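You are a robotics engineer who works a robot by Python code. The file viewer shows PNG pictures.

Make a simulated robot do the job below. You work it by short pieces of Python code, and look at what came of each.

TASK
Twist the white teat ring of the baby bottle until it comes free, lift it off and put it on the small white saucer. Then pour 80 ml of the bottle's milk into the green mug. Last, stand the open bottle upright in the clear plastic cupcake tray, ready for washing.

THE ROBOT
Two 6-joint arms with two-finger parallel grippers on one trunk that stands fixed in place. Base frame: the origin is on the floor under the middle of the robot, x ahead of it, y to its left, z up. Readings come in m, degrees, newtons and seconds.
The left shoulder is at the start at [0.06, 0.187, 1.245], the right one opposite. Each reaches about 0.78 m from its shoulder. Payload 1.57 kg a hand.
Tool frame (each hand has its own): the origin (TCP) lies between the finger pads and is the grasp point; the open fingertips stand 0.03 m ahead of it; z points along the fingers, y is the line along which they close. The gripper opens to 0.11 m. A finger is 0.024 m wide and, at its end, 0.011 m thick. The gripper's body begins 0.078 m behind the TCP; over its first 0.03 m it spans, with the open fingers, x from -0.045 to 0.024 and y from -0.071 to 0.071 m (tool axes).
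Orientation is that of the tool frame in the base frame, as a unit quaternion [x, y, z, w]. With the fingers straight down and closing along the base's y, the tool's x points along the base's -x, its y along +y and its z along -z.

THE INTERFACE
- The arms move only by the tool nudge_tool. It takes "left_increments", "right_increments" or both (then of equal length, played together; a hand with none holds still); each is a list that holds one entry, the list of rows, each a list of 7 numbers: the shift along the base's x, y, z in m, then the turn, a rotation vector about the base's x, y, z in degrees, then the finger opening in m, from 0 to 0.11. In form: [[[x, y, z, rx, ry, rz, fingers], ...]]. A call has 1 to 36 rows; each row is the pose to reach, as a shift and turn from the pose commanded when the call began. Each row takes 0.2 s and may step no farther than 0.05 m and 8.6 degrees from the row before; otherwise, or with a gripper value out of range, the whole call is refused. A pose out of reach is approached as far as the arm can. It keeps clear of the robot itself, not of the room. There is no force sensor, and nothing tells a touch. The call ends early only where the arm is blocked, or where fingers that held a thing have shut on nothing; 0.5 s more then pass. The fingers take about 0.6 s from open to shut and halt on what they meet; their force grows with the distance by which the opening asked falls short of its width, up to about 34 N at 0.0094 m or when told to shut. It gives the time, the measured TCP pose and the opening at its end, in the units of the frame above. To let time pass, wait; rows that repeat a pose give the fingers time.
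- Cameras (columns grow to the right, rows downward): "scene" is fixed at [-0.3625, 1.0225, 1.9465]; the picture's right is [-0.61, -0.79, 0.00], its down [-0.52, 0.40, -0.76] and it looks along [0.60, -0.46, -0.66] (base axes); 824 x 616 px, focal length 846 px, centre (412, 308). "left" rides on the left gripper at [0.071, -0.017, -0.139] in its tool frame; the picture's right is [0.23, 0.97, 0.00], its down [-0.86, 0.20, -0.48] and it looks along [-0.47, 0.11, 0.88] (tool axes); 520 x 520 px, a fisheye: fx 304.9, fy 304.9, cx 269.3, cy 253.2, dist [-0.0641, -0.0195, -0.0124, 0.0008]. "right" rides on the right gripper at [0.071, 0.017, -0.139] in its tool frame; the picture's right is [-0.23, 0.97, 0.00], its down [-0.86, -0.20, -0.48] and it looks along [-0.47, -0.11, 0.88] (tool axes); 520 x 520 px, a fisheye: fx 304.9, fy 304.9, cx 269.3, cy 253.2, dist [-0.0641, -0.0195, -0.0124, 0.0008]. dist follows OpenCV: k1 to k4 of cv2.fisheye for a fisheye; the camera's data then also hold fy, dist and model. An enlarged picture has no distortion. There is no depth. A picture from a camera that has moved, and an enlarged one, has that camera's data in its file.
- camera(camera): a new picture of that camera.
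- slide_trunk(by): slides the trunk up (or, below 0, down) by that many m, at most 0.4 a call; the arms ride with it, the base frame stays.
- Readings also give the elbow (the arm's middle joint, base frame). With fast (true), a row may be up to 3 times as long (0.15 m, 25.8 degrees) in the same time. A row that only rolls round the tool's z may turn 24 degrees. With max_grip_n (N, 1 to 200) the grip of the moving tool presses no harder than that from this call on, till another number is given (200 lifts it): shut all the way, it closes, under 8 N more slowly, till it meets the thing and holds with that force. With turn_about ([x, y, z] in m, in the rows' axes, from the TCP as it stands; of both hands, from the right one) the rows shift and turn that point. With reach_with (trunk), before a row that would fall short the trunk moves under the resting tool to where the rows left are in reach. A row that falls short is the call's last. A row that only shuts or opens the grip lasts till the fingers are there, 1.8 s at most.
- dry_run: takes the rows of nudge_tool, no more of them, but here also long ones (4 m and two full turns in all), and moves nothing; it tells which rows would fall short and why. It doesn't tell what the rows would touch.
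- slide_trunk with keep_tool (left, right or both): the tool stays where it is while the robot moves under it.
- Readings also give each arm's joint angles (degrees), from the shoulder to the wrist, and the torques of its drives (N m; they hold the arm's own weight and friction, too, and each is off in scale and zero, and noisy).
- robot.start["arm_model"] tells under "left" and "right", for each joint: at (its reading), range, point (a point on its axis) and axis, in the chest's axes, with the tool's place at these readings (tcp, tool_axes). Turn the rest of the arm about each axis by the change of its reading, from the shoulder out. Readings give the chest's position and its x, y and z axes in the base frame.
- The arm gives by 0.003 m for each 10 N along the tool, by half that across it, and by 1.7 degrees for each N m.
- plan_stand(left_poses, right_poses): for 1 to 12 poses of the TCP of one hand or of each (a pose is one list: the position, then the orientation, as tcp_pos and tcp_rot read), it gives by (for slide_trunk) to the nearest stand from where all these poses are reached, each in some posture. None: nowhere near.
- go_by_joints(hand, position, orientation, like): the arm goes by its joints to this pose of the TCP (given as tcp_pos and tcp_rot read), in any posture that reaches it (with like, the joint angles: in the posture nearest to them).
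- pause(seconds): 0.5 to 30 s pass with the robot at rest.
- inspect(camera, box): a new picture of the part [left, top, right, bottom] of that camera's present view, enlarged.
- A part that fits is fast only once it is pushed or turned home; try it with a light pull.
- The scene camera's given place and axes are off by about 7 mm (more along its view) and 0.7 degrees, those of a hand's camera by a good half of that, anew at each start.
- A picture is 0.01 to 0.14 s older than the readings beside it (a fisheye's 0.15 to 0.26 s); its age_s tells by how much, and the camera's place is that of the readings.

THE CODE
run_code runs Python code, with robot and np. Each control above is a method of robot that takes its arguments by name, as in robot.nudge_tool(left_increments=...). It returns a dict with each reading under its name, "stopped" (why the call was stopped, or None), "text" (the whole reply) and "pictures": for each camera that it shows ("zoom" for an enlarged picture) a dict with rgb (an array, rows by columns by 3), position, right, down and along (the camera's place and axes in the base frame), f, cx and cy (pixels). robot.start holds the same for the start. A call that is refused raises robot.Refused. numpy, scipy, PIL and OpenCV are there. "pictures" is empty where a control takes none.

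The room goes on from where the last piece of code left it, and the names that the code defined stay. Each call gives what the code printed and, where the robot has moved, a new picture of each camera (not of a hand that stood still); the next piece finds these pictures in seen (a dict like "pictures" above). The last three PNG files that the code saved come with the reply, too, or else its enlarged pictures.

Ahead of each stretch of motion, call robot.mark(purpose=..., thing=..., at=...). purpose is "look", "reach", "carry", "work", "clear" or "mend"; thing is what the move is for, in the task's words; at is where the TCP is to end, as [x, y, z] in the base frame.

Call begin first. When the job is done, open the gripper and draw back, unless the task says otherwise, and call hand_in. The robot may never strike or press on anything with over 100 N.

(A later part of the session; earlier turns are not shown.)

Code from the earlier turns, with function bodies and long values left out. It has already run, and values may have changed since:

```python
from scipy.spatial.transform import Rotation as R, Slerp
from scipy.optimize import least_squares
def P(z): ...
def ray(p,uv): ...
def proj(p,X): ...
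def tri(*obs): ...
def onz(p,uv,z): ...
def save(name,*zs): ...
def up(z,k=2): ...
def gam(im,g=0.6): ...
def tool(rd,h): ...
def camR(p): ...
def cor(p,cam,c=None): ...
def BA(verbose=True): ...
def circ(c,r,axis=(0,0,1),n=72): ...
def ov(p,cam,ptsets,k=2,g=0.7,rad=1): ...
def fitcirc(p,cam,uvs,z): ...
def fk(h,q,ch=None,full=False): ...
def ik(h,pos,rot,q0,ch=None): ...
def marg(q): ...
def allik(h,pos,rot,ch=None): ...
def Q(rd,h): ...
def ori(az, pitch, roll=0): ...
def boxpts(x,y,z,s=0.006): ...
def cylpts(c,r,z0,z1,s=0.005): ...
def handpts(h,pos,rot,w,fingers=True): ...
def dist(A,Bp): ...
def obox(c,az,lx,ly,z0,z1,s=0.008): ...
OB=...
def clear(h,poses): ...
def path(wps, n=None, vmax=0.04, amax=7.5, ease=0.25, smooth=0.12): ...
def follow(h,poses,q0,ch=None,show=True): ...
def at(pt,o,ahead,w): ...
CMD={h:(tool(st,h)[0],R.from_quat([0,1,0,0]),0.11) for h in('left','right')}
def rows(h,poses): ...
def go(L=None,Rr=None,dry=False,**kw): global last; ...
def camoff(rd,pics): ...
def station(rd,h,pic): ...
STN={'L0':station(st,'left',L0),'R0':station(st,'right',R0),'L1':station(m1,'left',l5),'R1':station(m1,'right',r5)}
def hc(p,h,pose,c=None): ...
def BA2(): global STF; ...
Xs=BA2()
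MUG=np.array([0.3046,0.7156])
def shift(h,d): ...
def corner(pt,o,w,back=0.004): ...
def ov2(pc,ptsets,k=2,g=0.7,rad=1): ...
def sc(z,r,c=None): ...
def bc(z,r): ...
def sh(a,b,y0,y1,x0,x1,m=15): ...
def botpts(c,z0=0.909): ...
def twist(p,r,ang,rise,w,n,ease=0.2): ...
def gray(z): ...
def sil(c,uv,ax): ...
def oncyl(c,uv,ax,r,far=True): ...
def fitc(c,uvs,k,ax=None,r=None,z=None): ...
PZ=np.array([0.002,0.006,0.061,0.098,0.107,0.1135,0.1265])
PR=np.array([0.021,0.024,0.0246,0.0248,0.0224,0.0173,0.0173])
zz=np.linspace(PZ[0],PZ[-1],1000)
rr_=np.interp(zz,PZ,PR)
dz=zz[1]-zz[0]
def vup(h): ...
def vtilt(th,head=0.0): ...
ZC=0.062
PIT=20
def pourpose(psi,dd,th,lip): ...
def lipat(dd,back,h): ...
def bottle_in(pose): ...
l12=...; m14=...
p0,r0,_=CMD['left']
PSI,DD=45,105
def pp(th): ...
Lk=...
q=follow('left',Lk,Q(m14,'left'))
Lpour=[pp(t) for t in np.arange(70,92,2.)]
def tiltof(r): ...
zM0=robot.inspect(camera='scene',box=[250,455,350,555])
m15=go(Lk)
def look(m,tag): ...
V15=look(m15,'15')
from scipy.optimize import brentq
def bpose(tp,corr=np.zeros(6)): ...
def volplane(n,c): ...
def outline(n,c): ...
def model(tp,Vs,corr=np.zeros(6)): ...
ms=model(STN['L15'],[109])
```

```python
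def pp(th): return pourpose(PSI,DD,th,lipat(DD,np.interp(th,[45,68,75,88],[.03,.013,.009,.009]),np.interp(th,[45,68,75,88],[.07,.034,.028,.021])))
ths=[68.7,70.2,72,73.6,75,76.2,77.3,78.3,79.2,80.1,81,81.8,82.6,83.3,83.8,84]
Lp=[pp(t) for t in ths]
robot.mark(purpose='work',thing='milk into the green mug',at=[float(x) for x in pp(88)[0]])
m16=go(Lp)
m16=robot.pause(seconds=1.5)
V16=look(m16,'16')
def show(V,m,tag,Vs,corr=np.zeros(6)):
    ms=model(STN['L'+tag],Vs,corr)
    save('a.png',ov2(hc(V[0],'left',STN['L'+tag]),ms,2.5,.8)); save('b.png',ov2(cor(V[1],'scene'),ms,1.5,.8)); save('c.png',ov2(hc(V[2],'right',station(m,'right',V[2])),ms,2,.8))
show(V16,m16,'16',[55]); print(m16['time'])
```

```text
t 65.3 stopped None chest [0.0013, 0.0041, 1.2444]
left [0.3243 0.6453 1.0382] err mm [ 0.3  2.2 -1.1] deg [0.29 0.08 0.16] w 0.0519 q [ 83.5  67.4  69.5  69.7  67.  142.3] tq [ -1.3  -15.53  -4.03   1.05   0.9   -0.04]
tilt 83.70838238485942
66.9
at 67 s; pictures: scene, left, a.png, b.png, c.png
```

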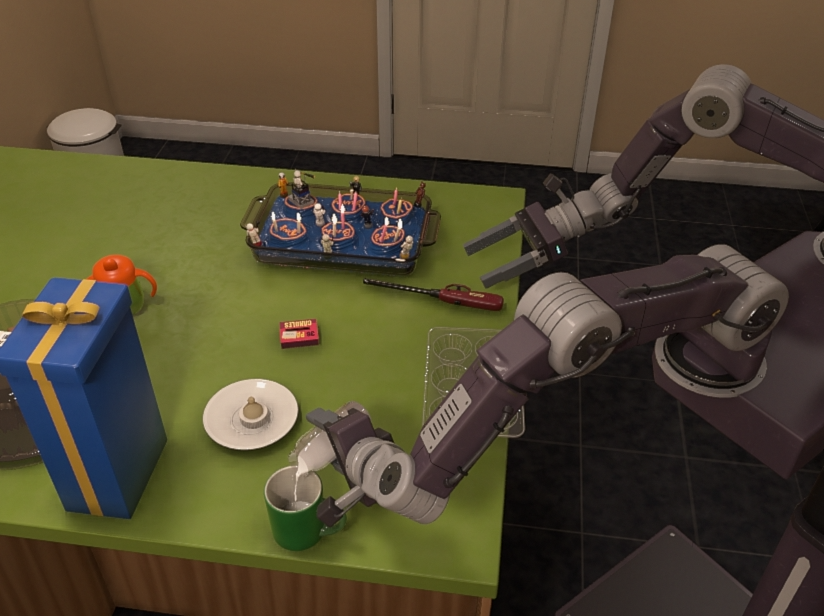

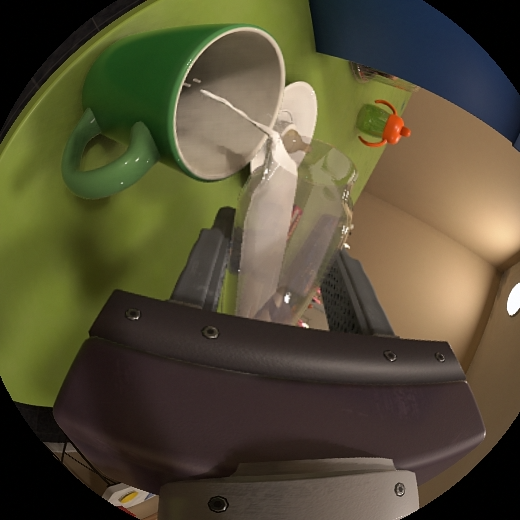

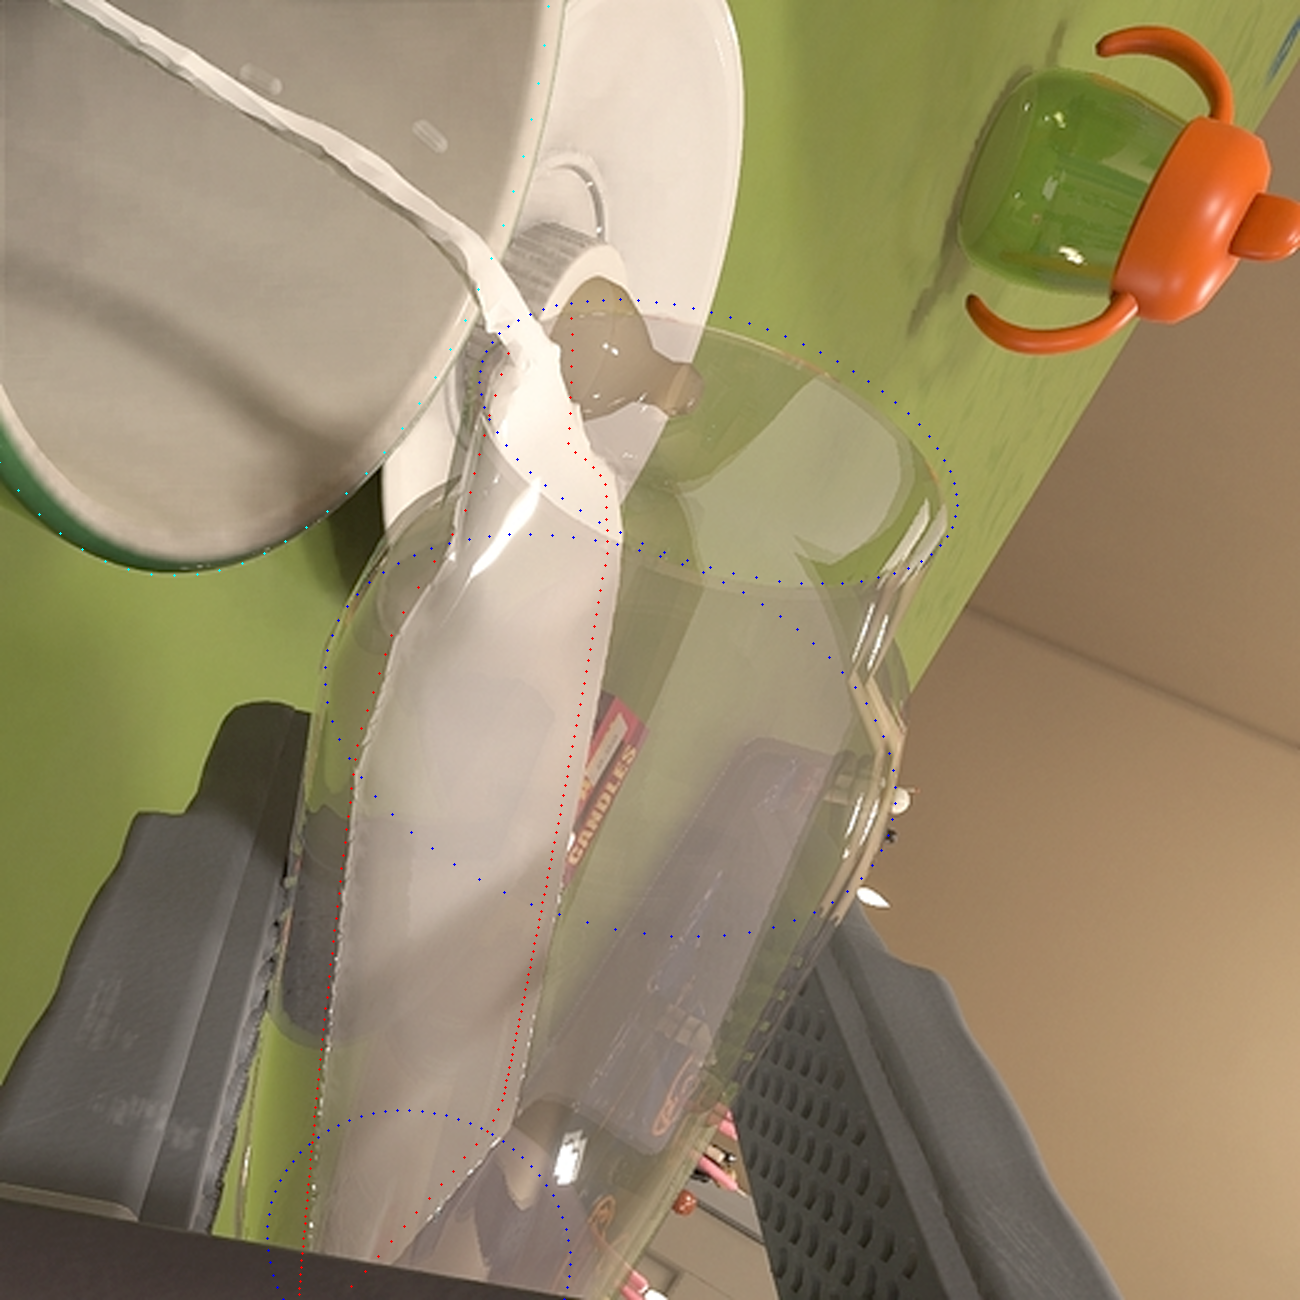

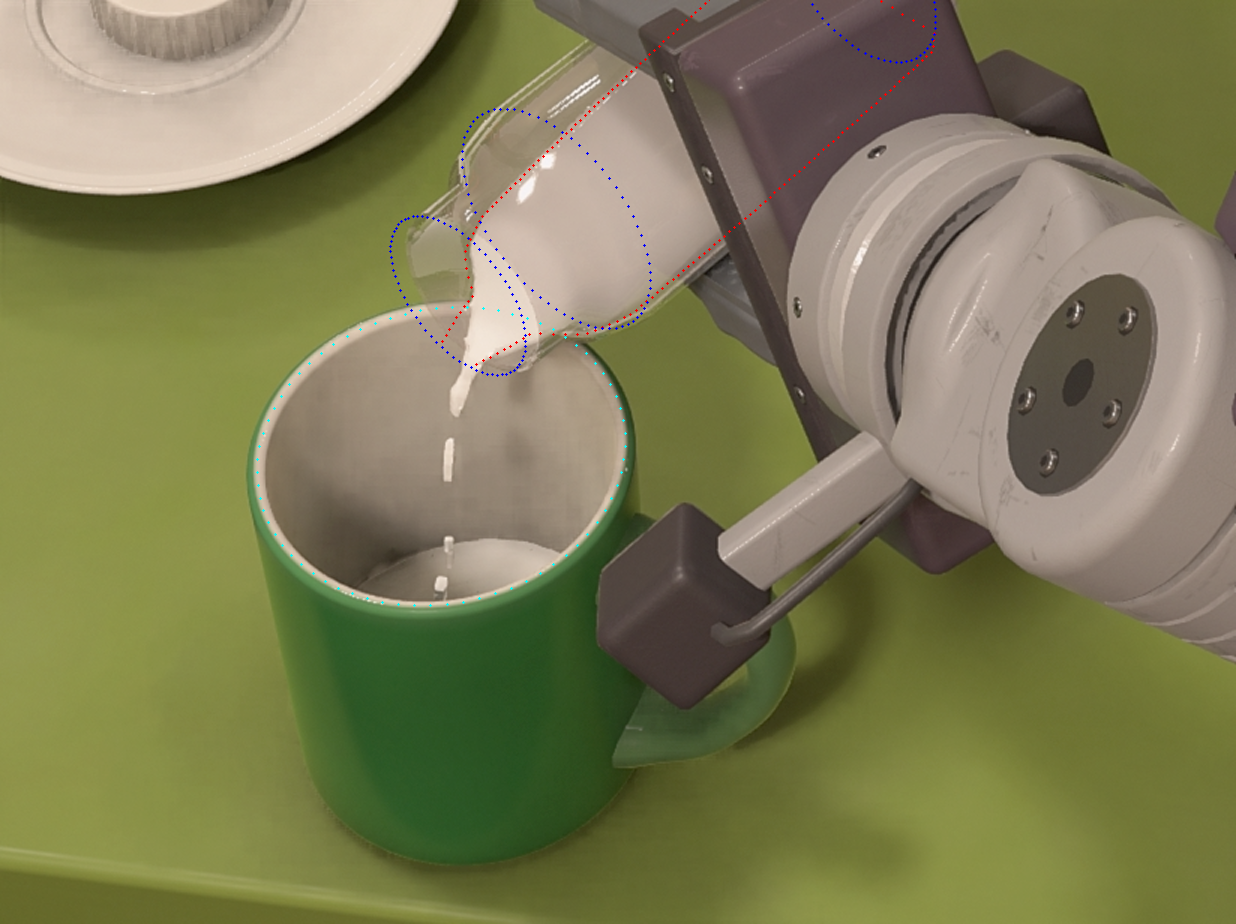

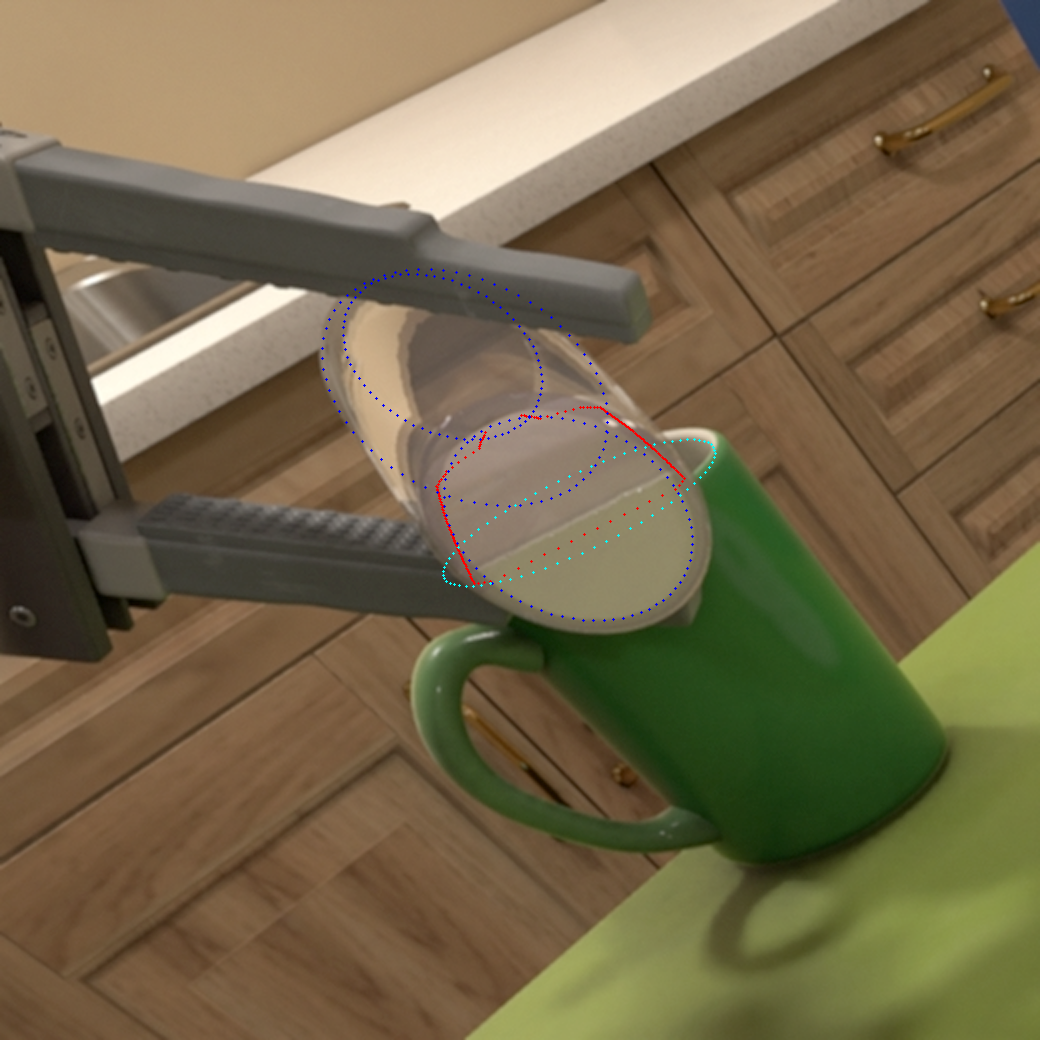

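```python
TP0=(np.zeros(3),ori(0,PIT,180))
cB=hc(l12,'left',TP0)
def bray(uv,corr):
    o,d=ray(cB,np.array(uv)/2.5); ob,Rb=bpose(TP0,corr); return Rb.inv().apply(o-ob),Rb.inv().apply(d)
def planeres(uvs,corr,n,c):
    e=[]
    for uv in uvs:
        o,d=bray(uv,corr); X=o+d*(c-n@o)/(n@d); e.append(np.hypot(X[0],X[1])-np.interp(X[2],PZ,PR))
    return np.array(e)
milk0=[(288,960),(310,875),(380,822),(480,810),(600,838),(700,915),(745,1020),(728,1100),(650,1160),(560,1177),(430,1143),(330,1060)]
lipo=[(468,385),(490,345),(600,317),(740,338),(860,397),(925,462),(947,520)]; lipn=[(880,585),(800,598),(700,580),(580,530)]
sils=[(318,680),(300,830),(272,990),(240,1170),(872,870),(735,1105),(625,1290)]
o68=[(340,750),(343,880),(358,1010),(385,1130),(418,1250),(626,760),(637,880),(641,1000),(633,1120),(615,1220)]
o84=[(354,800),(343,900),(332,1000),(322,1100),(314,1200),(582,800),(563,900),(540,1000),(524,1080)]
def nrm(tag,corr): return bpose(STN[tag],corr)[1].inv().apply([0,0,1])
def f(x):
    corr=np.array([*x[:5],0]); e=[]
    for uvs,r in((lipo,x[6]),(lipn,x[6]-0.0005)):
        for uv in uvs:
            o,d=bray(uv,corr); X=o+d*(x[5]-o[2])/d[2]; e.append(np.hypot(X[0],X[1])-r)
    for uv in sils:
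        o,d=bray(uv,corr); X=o-d*(o[:2]@d[:2])/(d[:2]@d[:2]); e.append(np.hypot(X[0],X[1])-np.interp(X[2],PZ,PR)-0.0014)
    e+=list(planeres(milk0,corr,nrm('L14',corr),x[7]))+list(0.5*planeres(o68,corr,nrm('L15',corr),x[8]))+list(0.5*planeres(o84,corr,nrm('L16',corr),x[9]))
    e+=[x[7]-0.0612]+list(x[:3]*0.2)+list(x[3:5]*0.03)
    return np.array(e)*1000
s=least_squares(f,[0,0,0,0,0,.1265,.0187,.0612,.023,0.0],x_scale=0.001); CORR=np.array([*s.x[:5],0])
print((s.x*1000).round(2),np.abs(s.fun).max().round(2),s.fun.std().round(2))
print('V',vup(s.x[7]),volplane(nrm('L15',CORR),s.x[8]),volplane(nrm('L16',CORR),s.x[9]),'tilt',np.degrees(np.arccos(nrm('L16',CORR)[2])))
cs=cor(V16[1],'scene')
for r in(.033,.034,.035): print(r,[oncyl(cs,np.array(uv)/1.5,MUG,r)[2].round(4) for uv in[(490,538),(400,558),(555,550),(490,571)]])
V17=look(m16,'17'); show(V17,m16,'17',[60],CORR)
```

```text
[ -2.3    0.27   1.65  -8.98   0.49 124.55  18.44  61.27  22.61  -1.23] 0.74 0.28
V 108.98439807531372 108.52546165017931 65.25471944740708 tilt 84.16808882901604
0.033 [np.float64(0.9302), np.float64(0.9304), np.float64(0.9312), np.float64(0.9183)]
0.034 [np.float64(0.9288), np.float64(0.929), np.float64(0.9294), np.float64(0.9169)]
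0.035 [np.float64(0.9275), np.float64(0.9275), np.float64(0.9278), np.float64(0.9155)]
tilt 83.70742057916772
at 71 s; pictures: a.png, b.png, c.png
```

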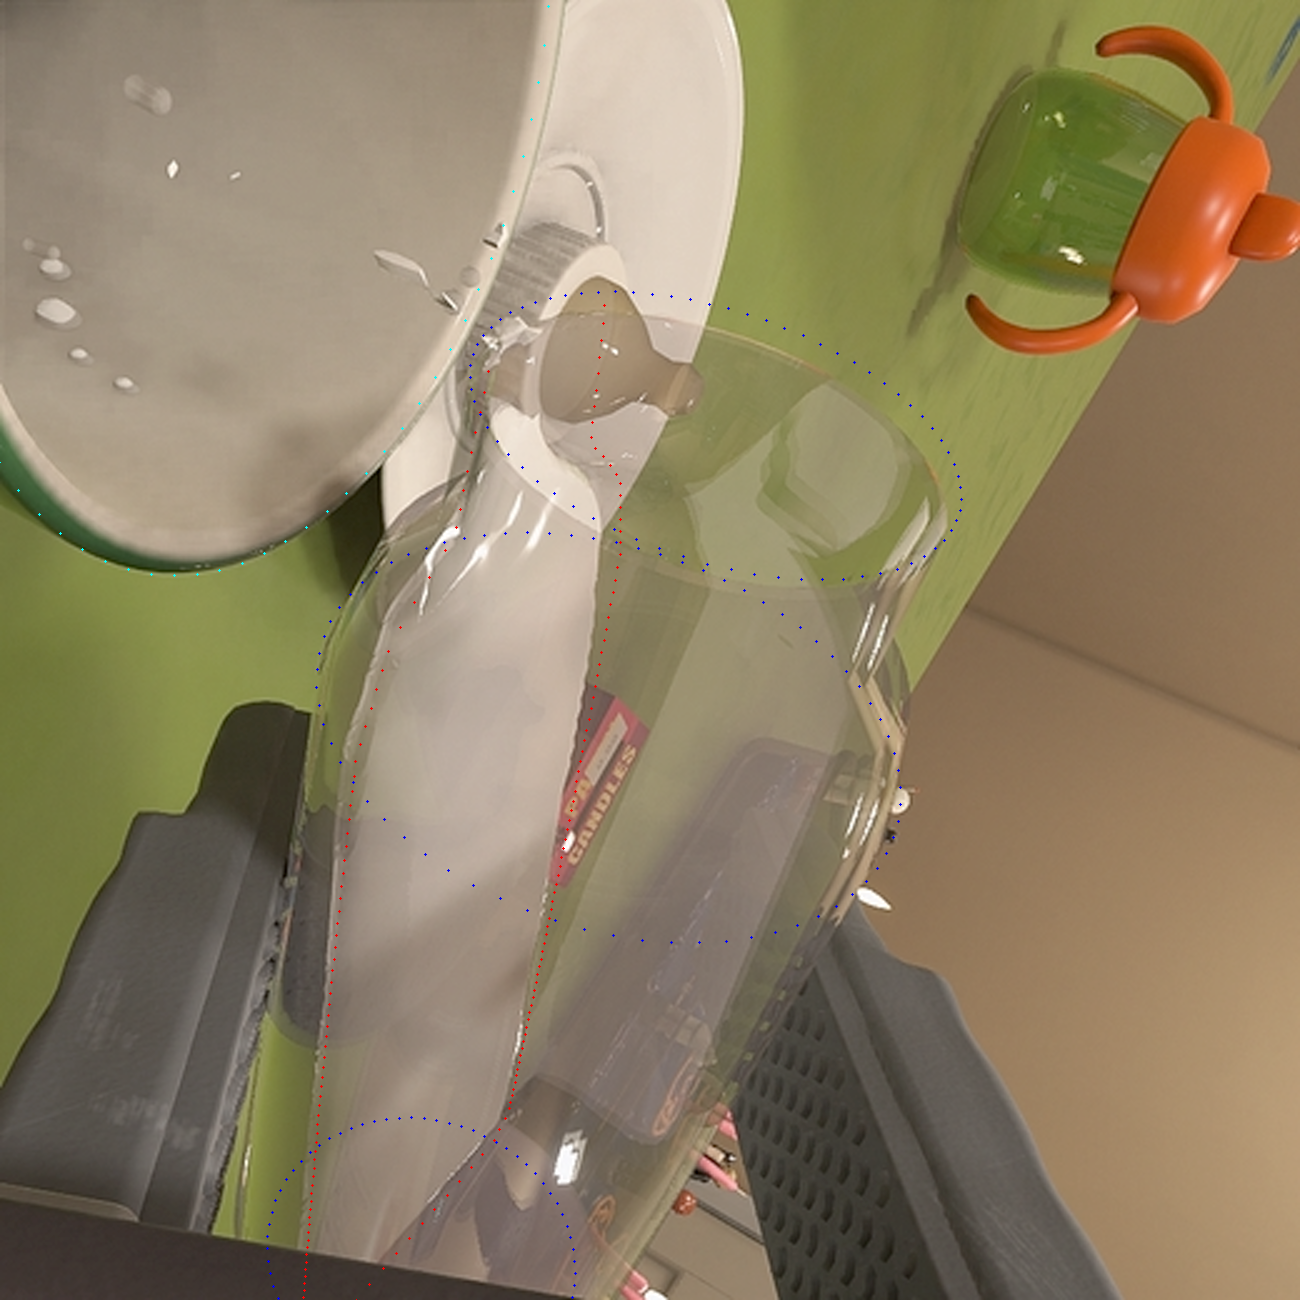

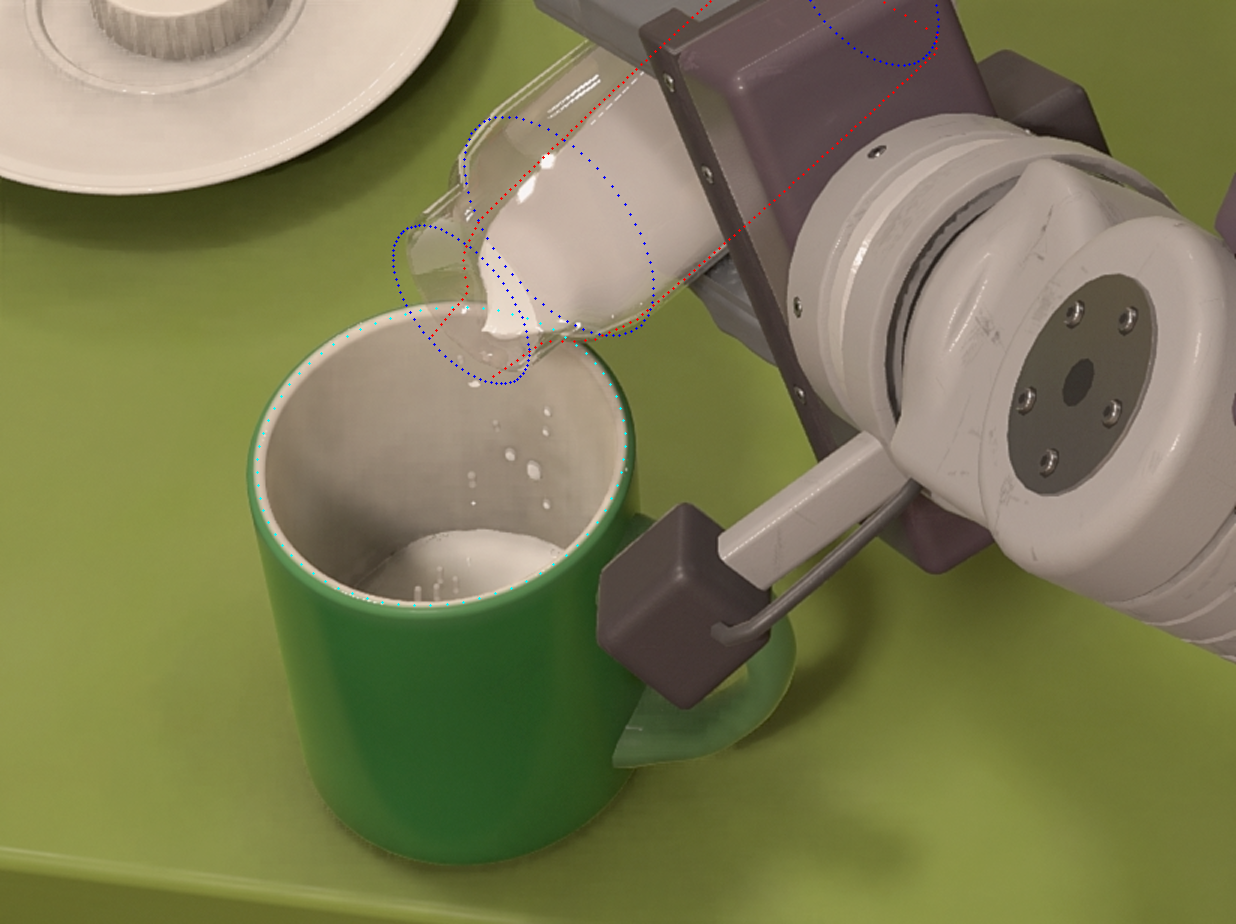

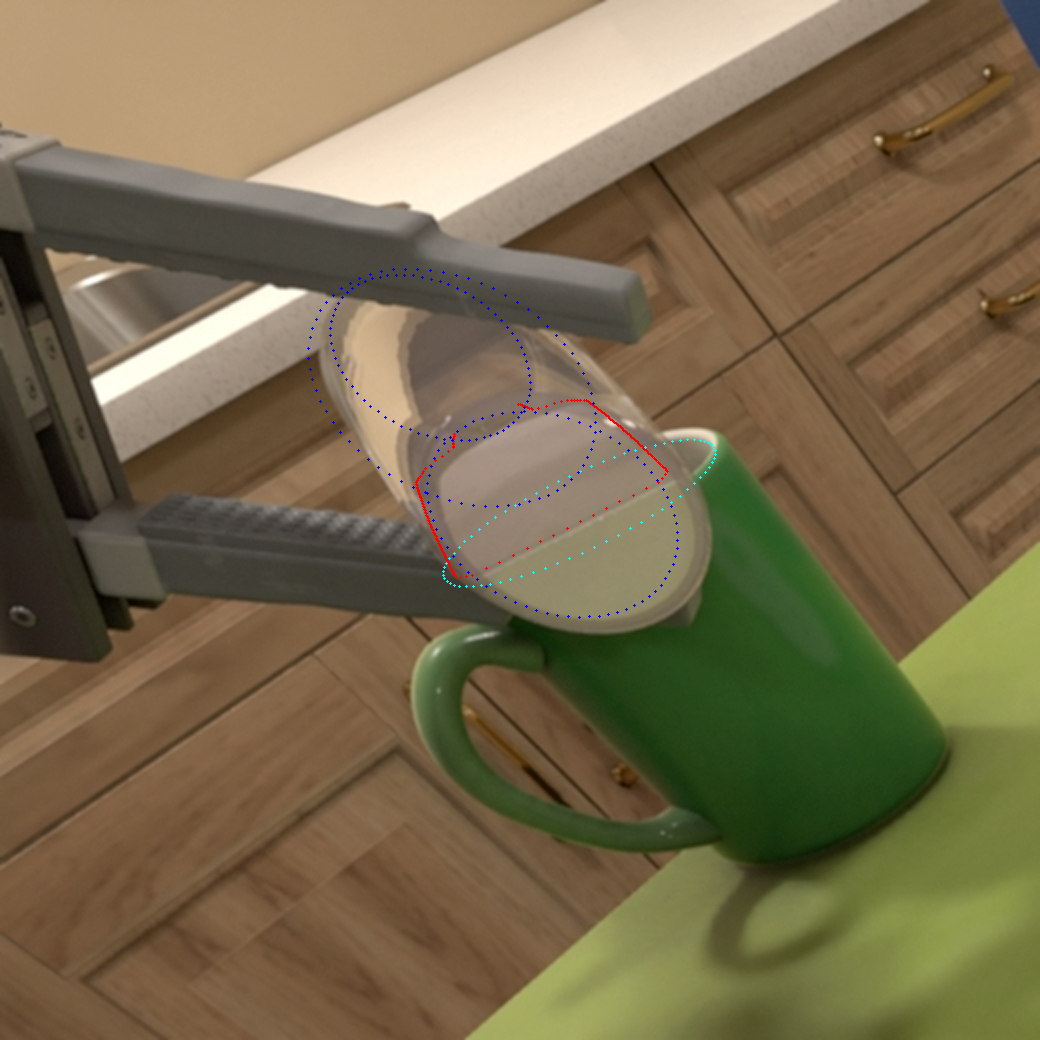

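```python
def pp(th): return pourpose(PSI,DD,th,lipat(DD,np.interp(th,[45,68,75,84,86],[.03,.013,.009,.009,.004]),np.interp(th,[45,68,75,88],[.07,.034,.028,.021])))
Lp=[pp(t) for t in[84.3,84.9,85.6,86.3,86.9,87.5,88.0,88.35,88.5]]
robot.mark(purpose='work',thing='milk into the green mug',at=[float(x) for x in Lp[-1][0]])
m18=go(Lp)
m18=robot.pause(seconds=3.5)
V18=look(m18,'18'); show(V18,m18,'18',[29],CORR); print(m18['time'])
```

```text
t 73.0 stopped None chest [0.0013, 0.0039, 1.2444]
left [0.3238 0.6514 1.0426] err mm [1.4 2.4 0.3] deg [0.29 0.11 0.06] w 0.0516 q [ 84.1  71.   61.6  67.5  71.6 150. ] tq [ -1.56 -15.44  -4.08   0.97   0.77   0.03]
tilt 88.20414412009977
76.6
at 77 s; pictures: scene, left, a.png, b.png, c.png
```

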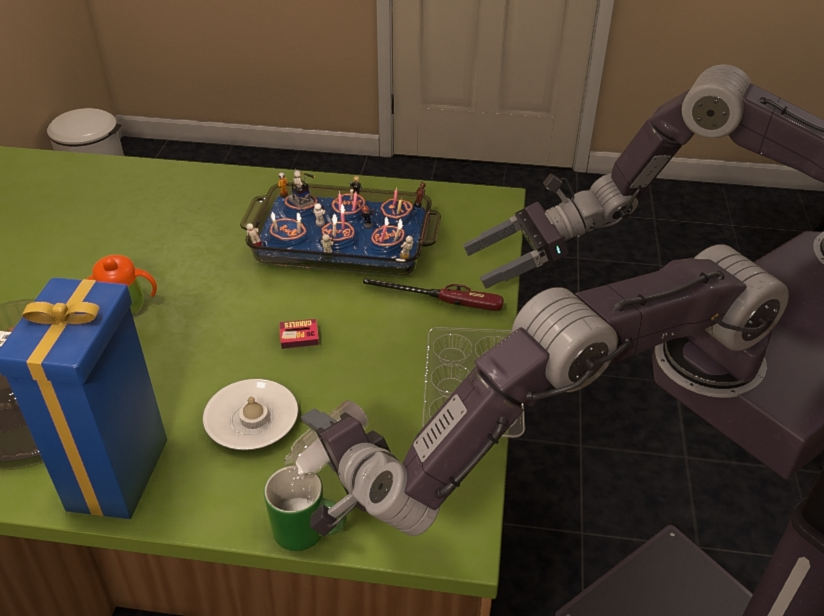

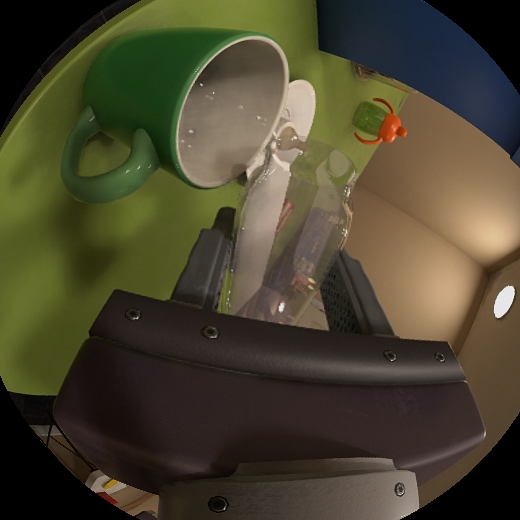

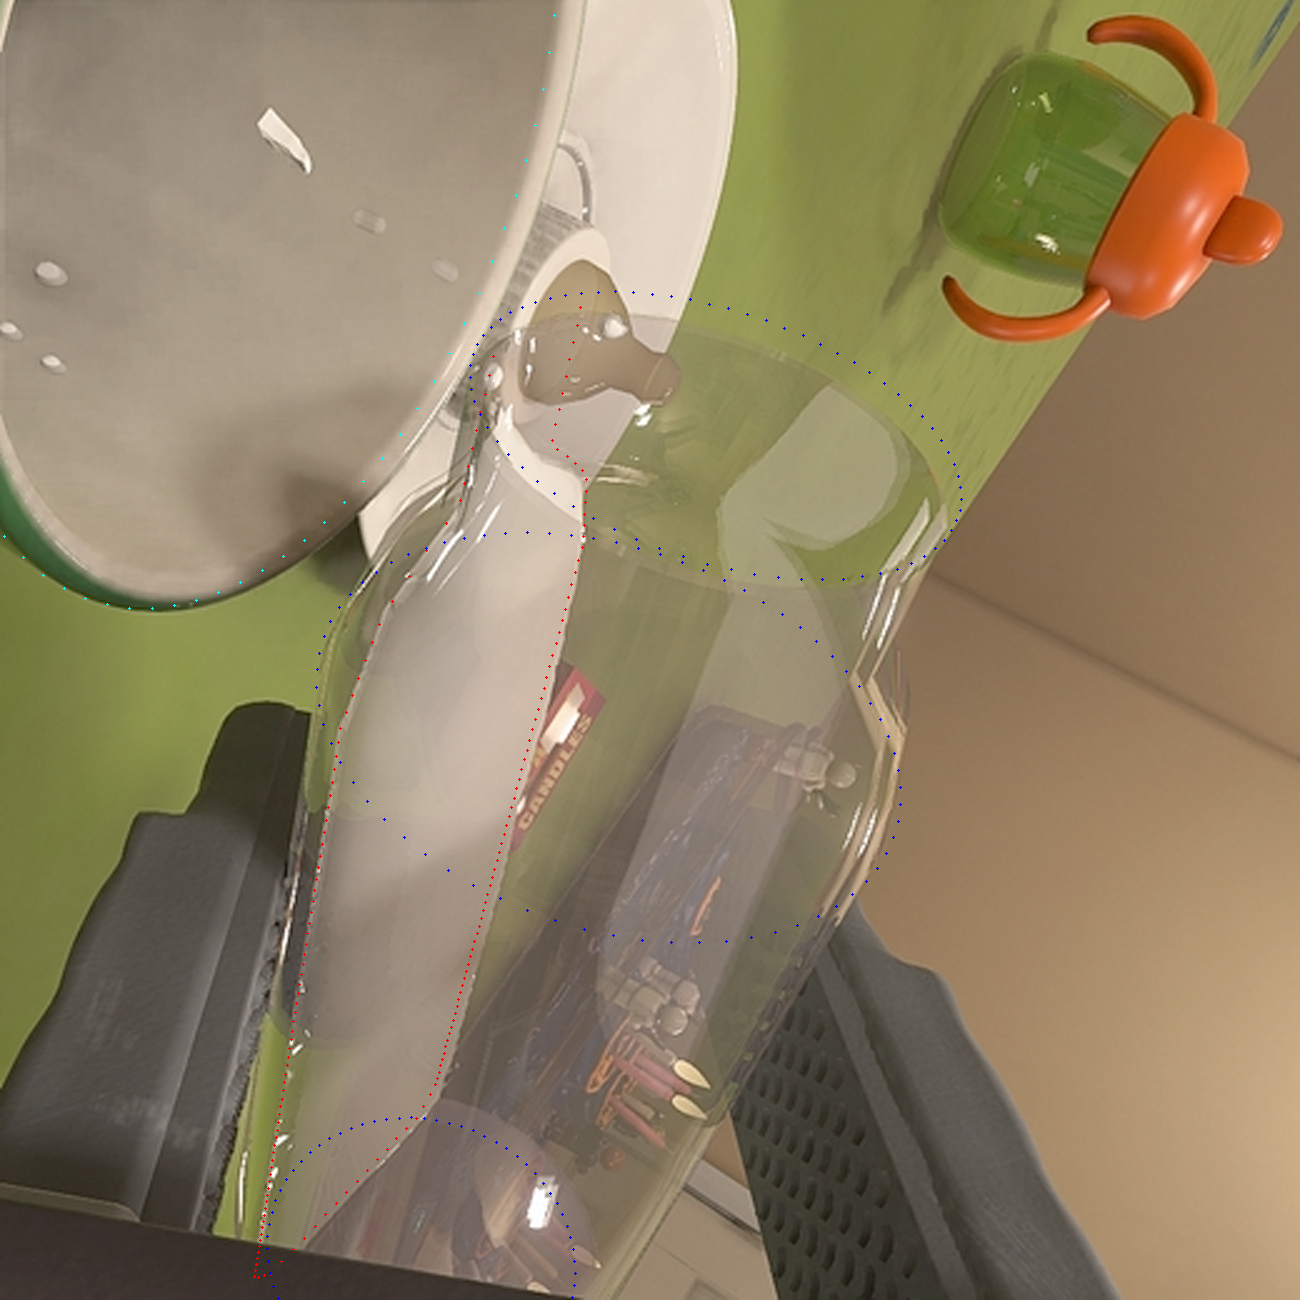

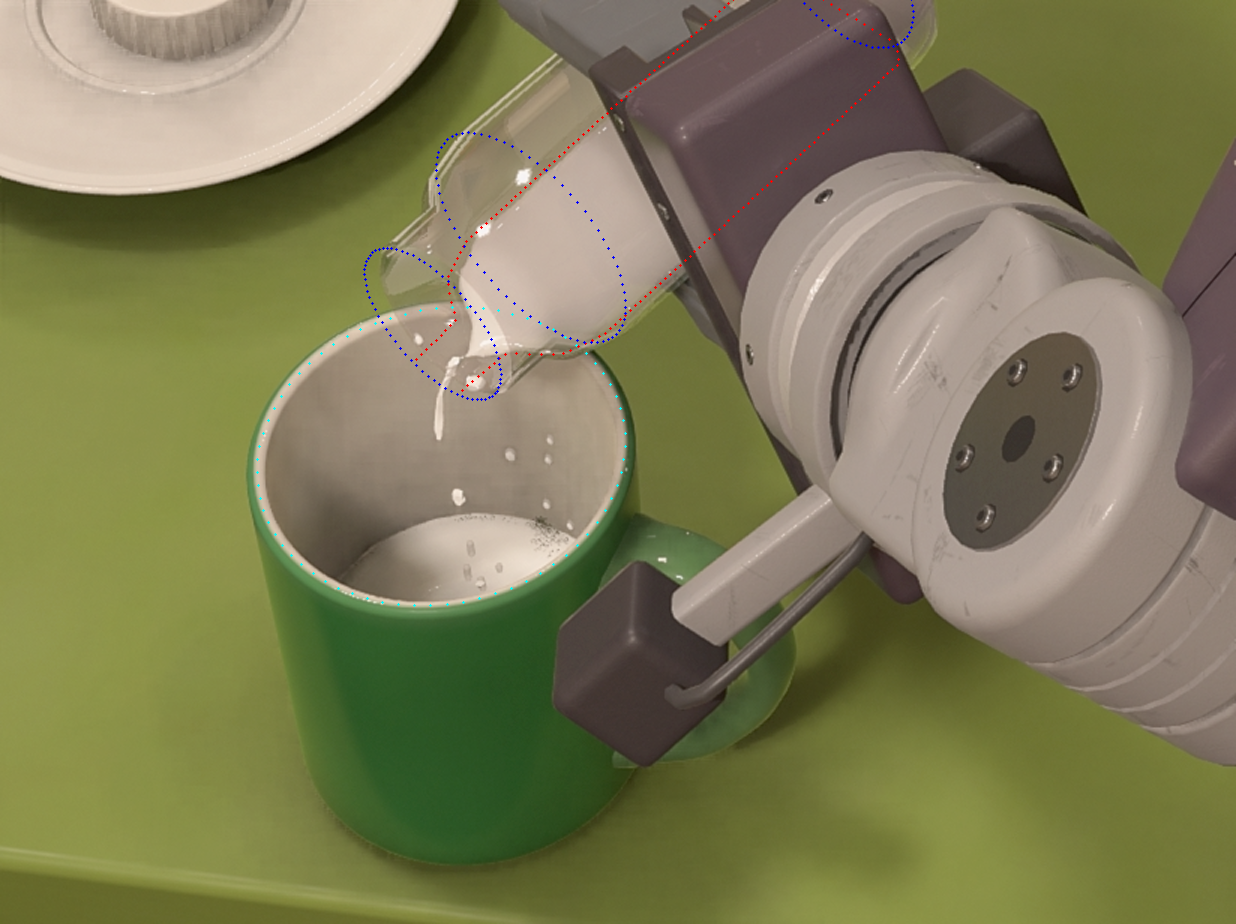

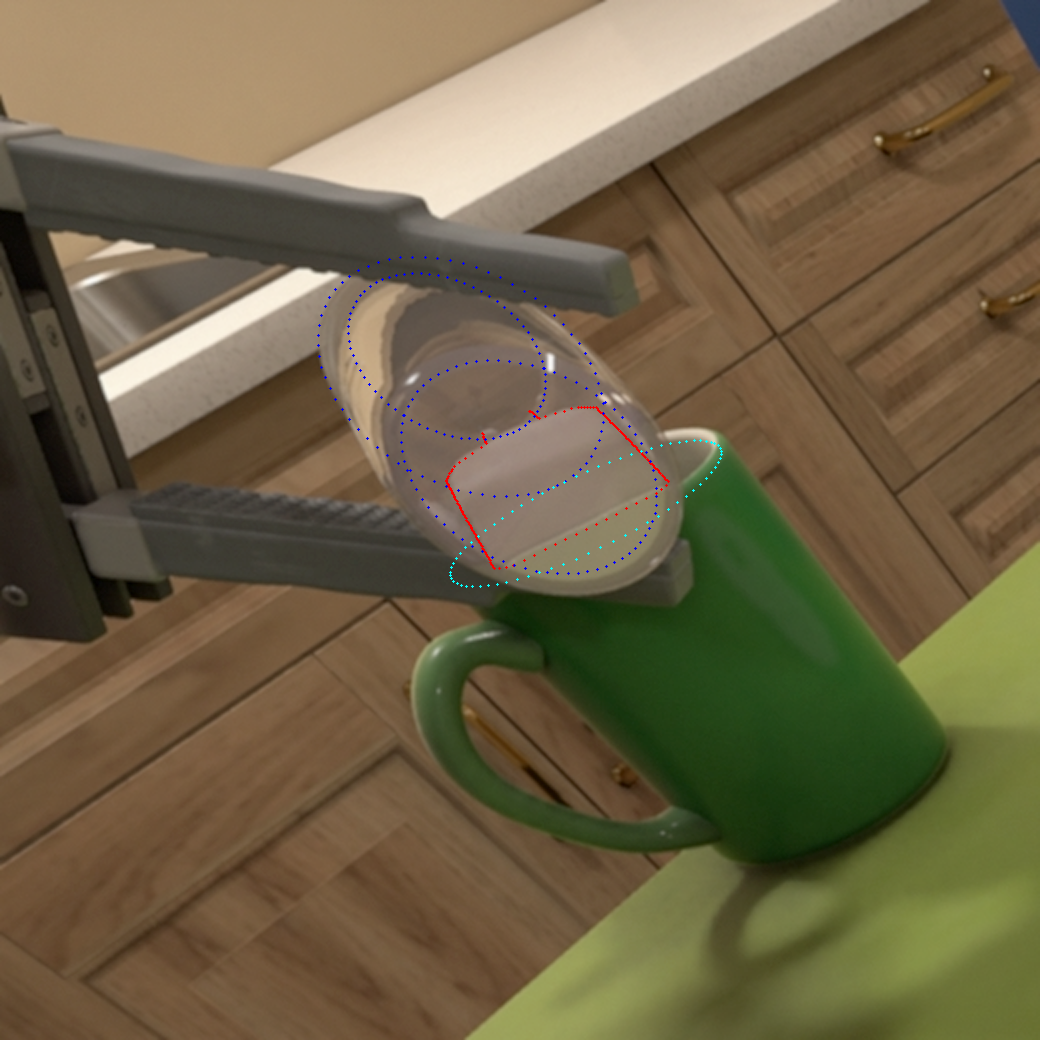

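```python
CUP=Xs['cb1'][:2].copy()
oT=ori(-25,PIT,180); aT=np.array([np.cos(np.radians(-25)),np.sin(np.radians(-25))])
HT=(np.array([*(CUP+0.0012*aT),0.944+ZC]),oT,0.0)
Lq=path([CMD['left'],(*pp(75),1.3),(*pp(68),1.2),pp(45),pourpose(26,DD,0,lipat(DD,0.125,0.125)),(HT[0]+[0,0,0.03],oT,0.0),(*HT,1.5)],vmax=0.03,amax=7,smooth=0.05,ease=0.15)
follow('left',Lq,Q(m18,'left'))
dm=min(dist(bottle_in(p),OB['mug']) for p in Lq); cl_=clear('left',[(p,r,0.052) for p,r,w in Lq]); print(dm,cl_)
V19=look(m18,'19')
if dm>0.008 and cl_['mug']>0.01 and len(Lq)<=36:
    robot.mark(purpose='carry',thing='open baby bottle',at=[float(HT[0][0]),float(HT[0][1]),0.912+ZC])
    m20=go(Lq)
    l13=robot.inspect(camera='left',box=[190,150,400,350])
    rI=robot.inspect(camera='right',box=[30,150,190,310])
    zM=robot.inspect(camera='scene',box=[250,455,350,555])
    STN['L20']=station(m20,'left',l13); STN['R20']=station(m20,'right',rI)
    o,Rb=bpose(STN['L20'],CORR)
    ms=[o+Rb.apply(circ([0,0,0.0184],0.0241)),o+Rb.apply(np.vstack([circ([0,0,0.1246],0.0185),circ([0,0,0.0],0.022)])),np.vstack([circ([*CUP,0.9328],0.0342),circ([*CUP,0.9109],0.0225)])]
    save('a.png',ov2(hc(l13,'left',STN['L20']),ms,2.5,.8)); save('b.png',ov2(hc(rI,'right',STN['R20']),ms,2.5,.8)); save('c.png',gam(up(zM0,1),.8),gam(up(zM,1),.8))
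```

```text
left n 27 end [ 65.  64. 117.  90.  70.  -1.] margin 22.4 maxstep [ 3.  3.  6.  9.  4. 13.] min|q6| 45.0 minq4 62.0 err 0.0
0.010226010230071395 {'tray': 0.048, 'lighter': 0.175, 'mug': 0.016, 'gift': 0.235, 'candles': 0.214, 'saucer': 0.132, 'counter': 0.074}
tilt 88.20440868191034
t 86.2 stopped None chest [0.0015, 0.0026, 1.2439]
left [0.3921 0.3679 1.0069] err mm [0.2 1.6 0.9] deg [-0.19 -0.27 -0.19] w 0.0515 q [ 65.7  63.7 116.9  89.4  70.3  -0.8] tq [ -1.09 -11.8   -0.71   0.08   1.21  -0.06]
at 86 s; pictures: scene, left, a.png, b.png, c.png
```

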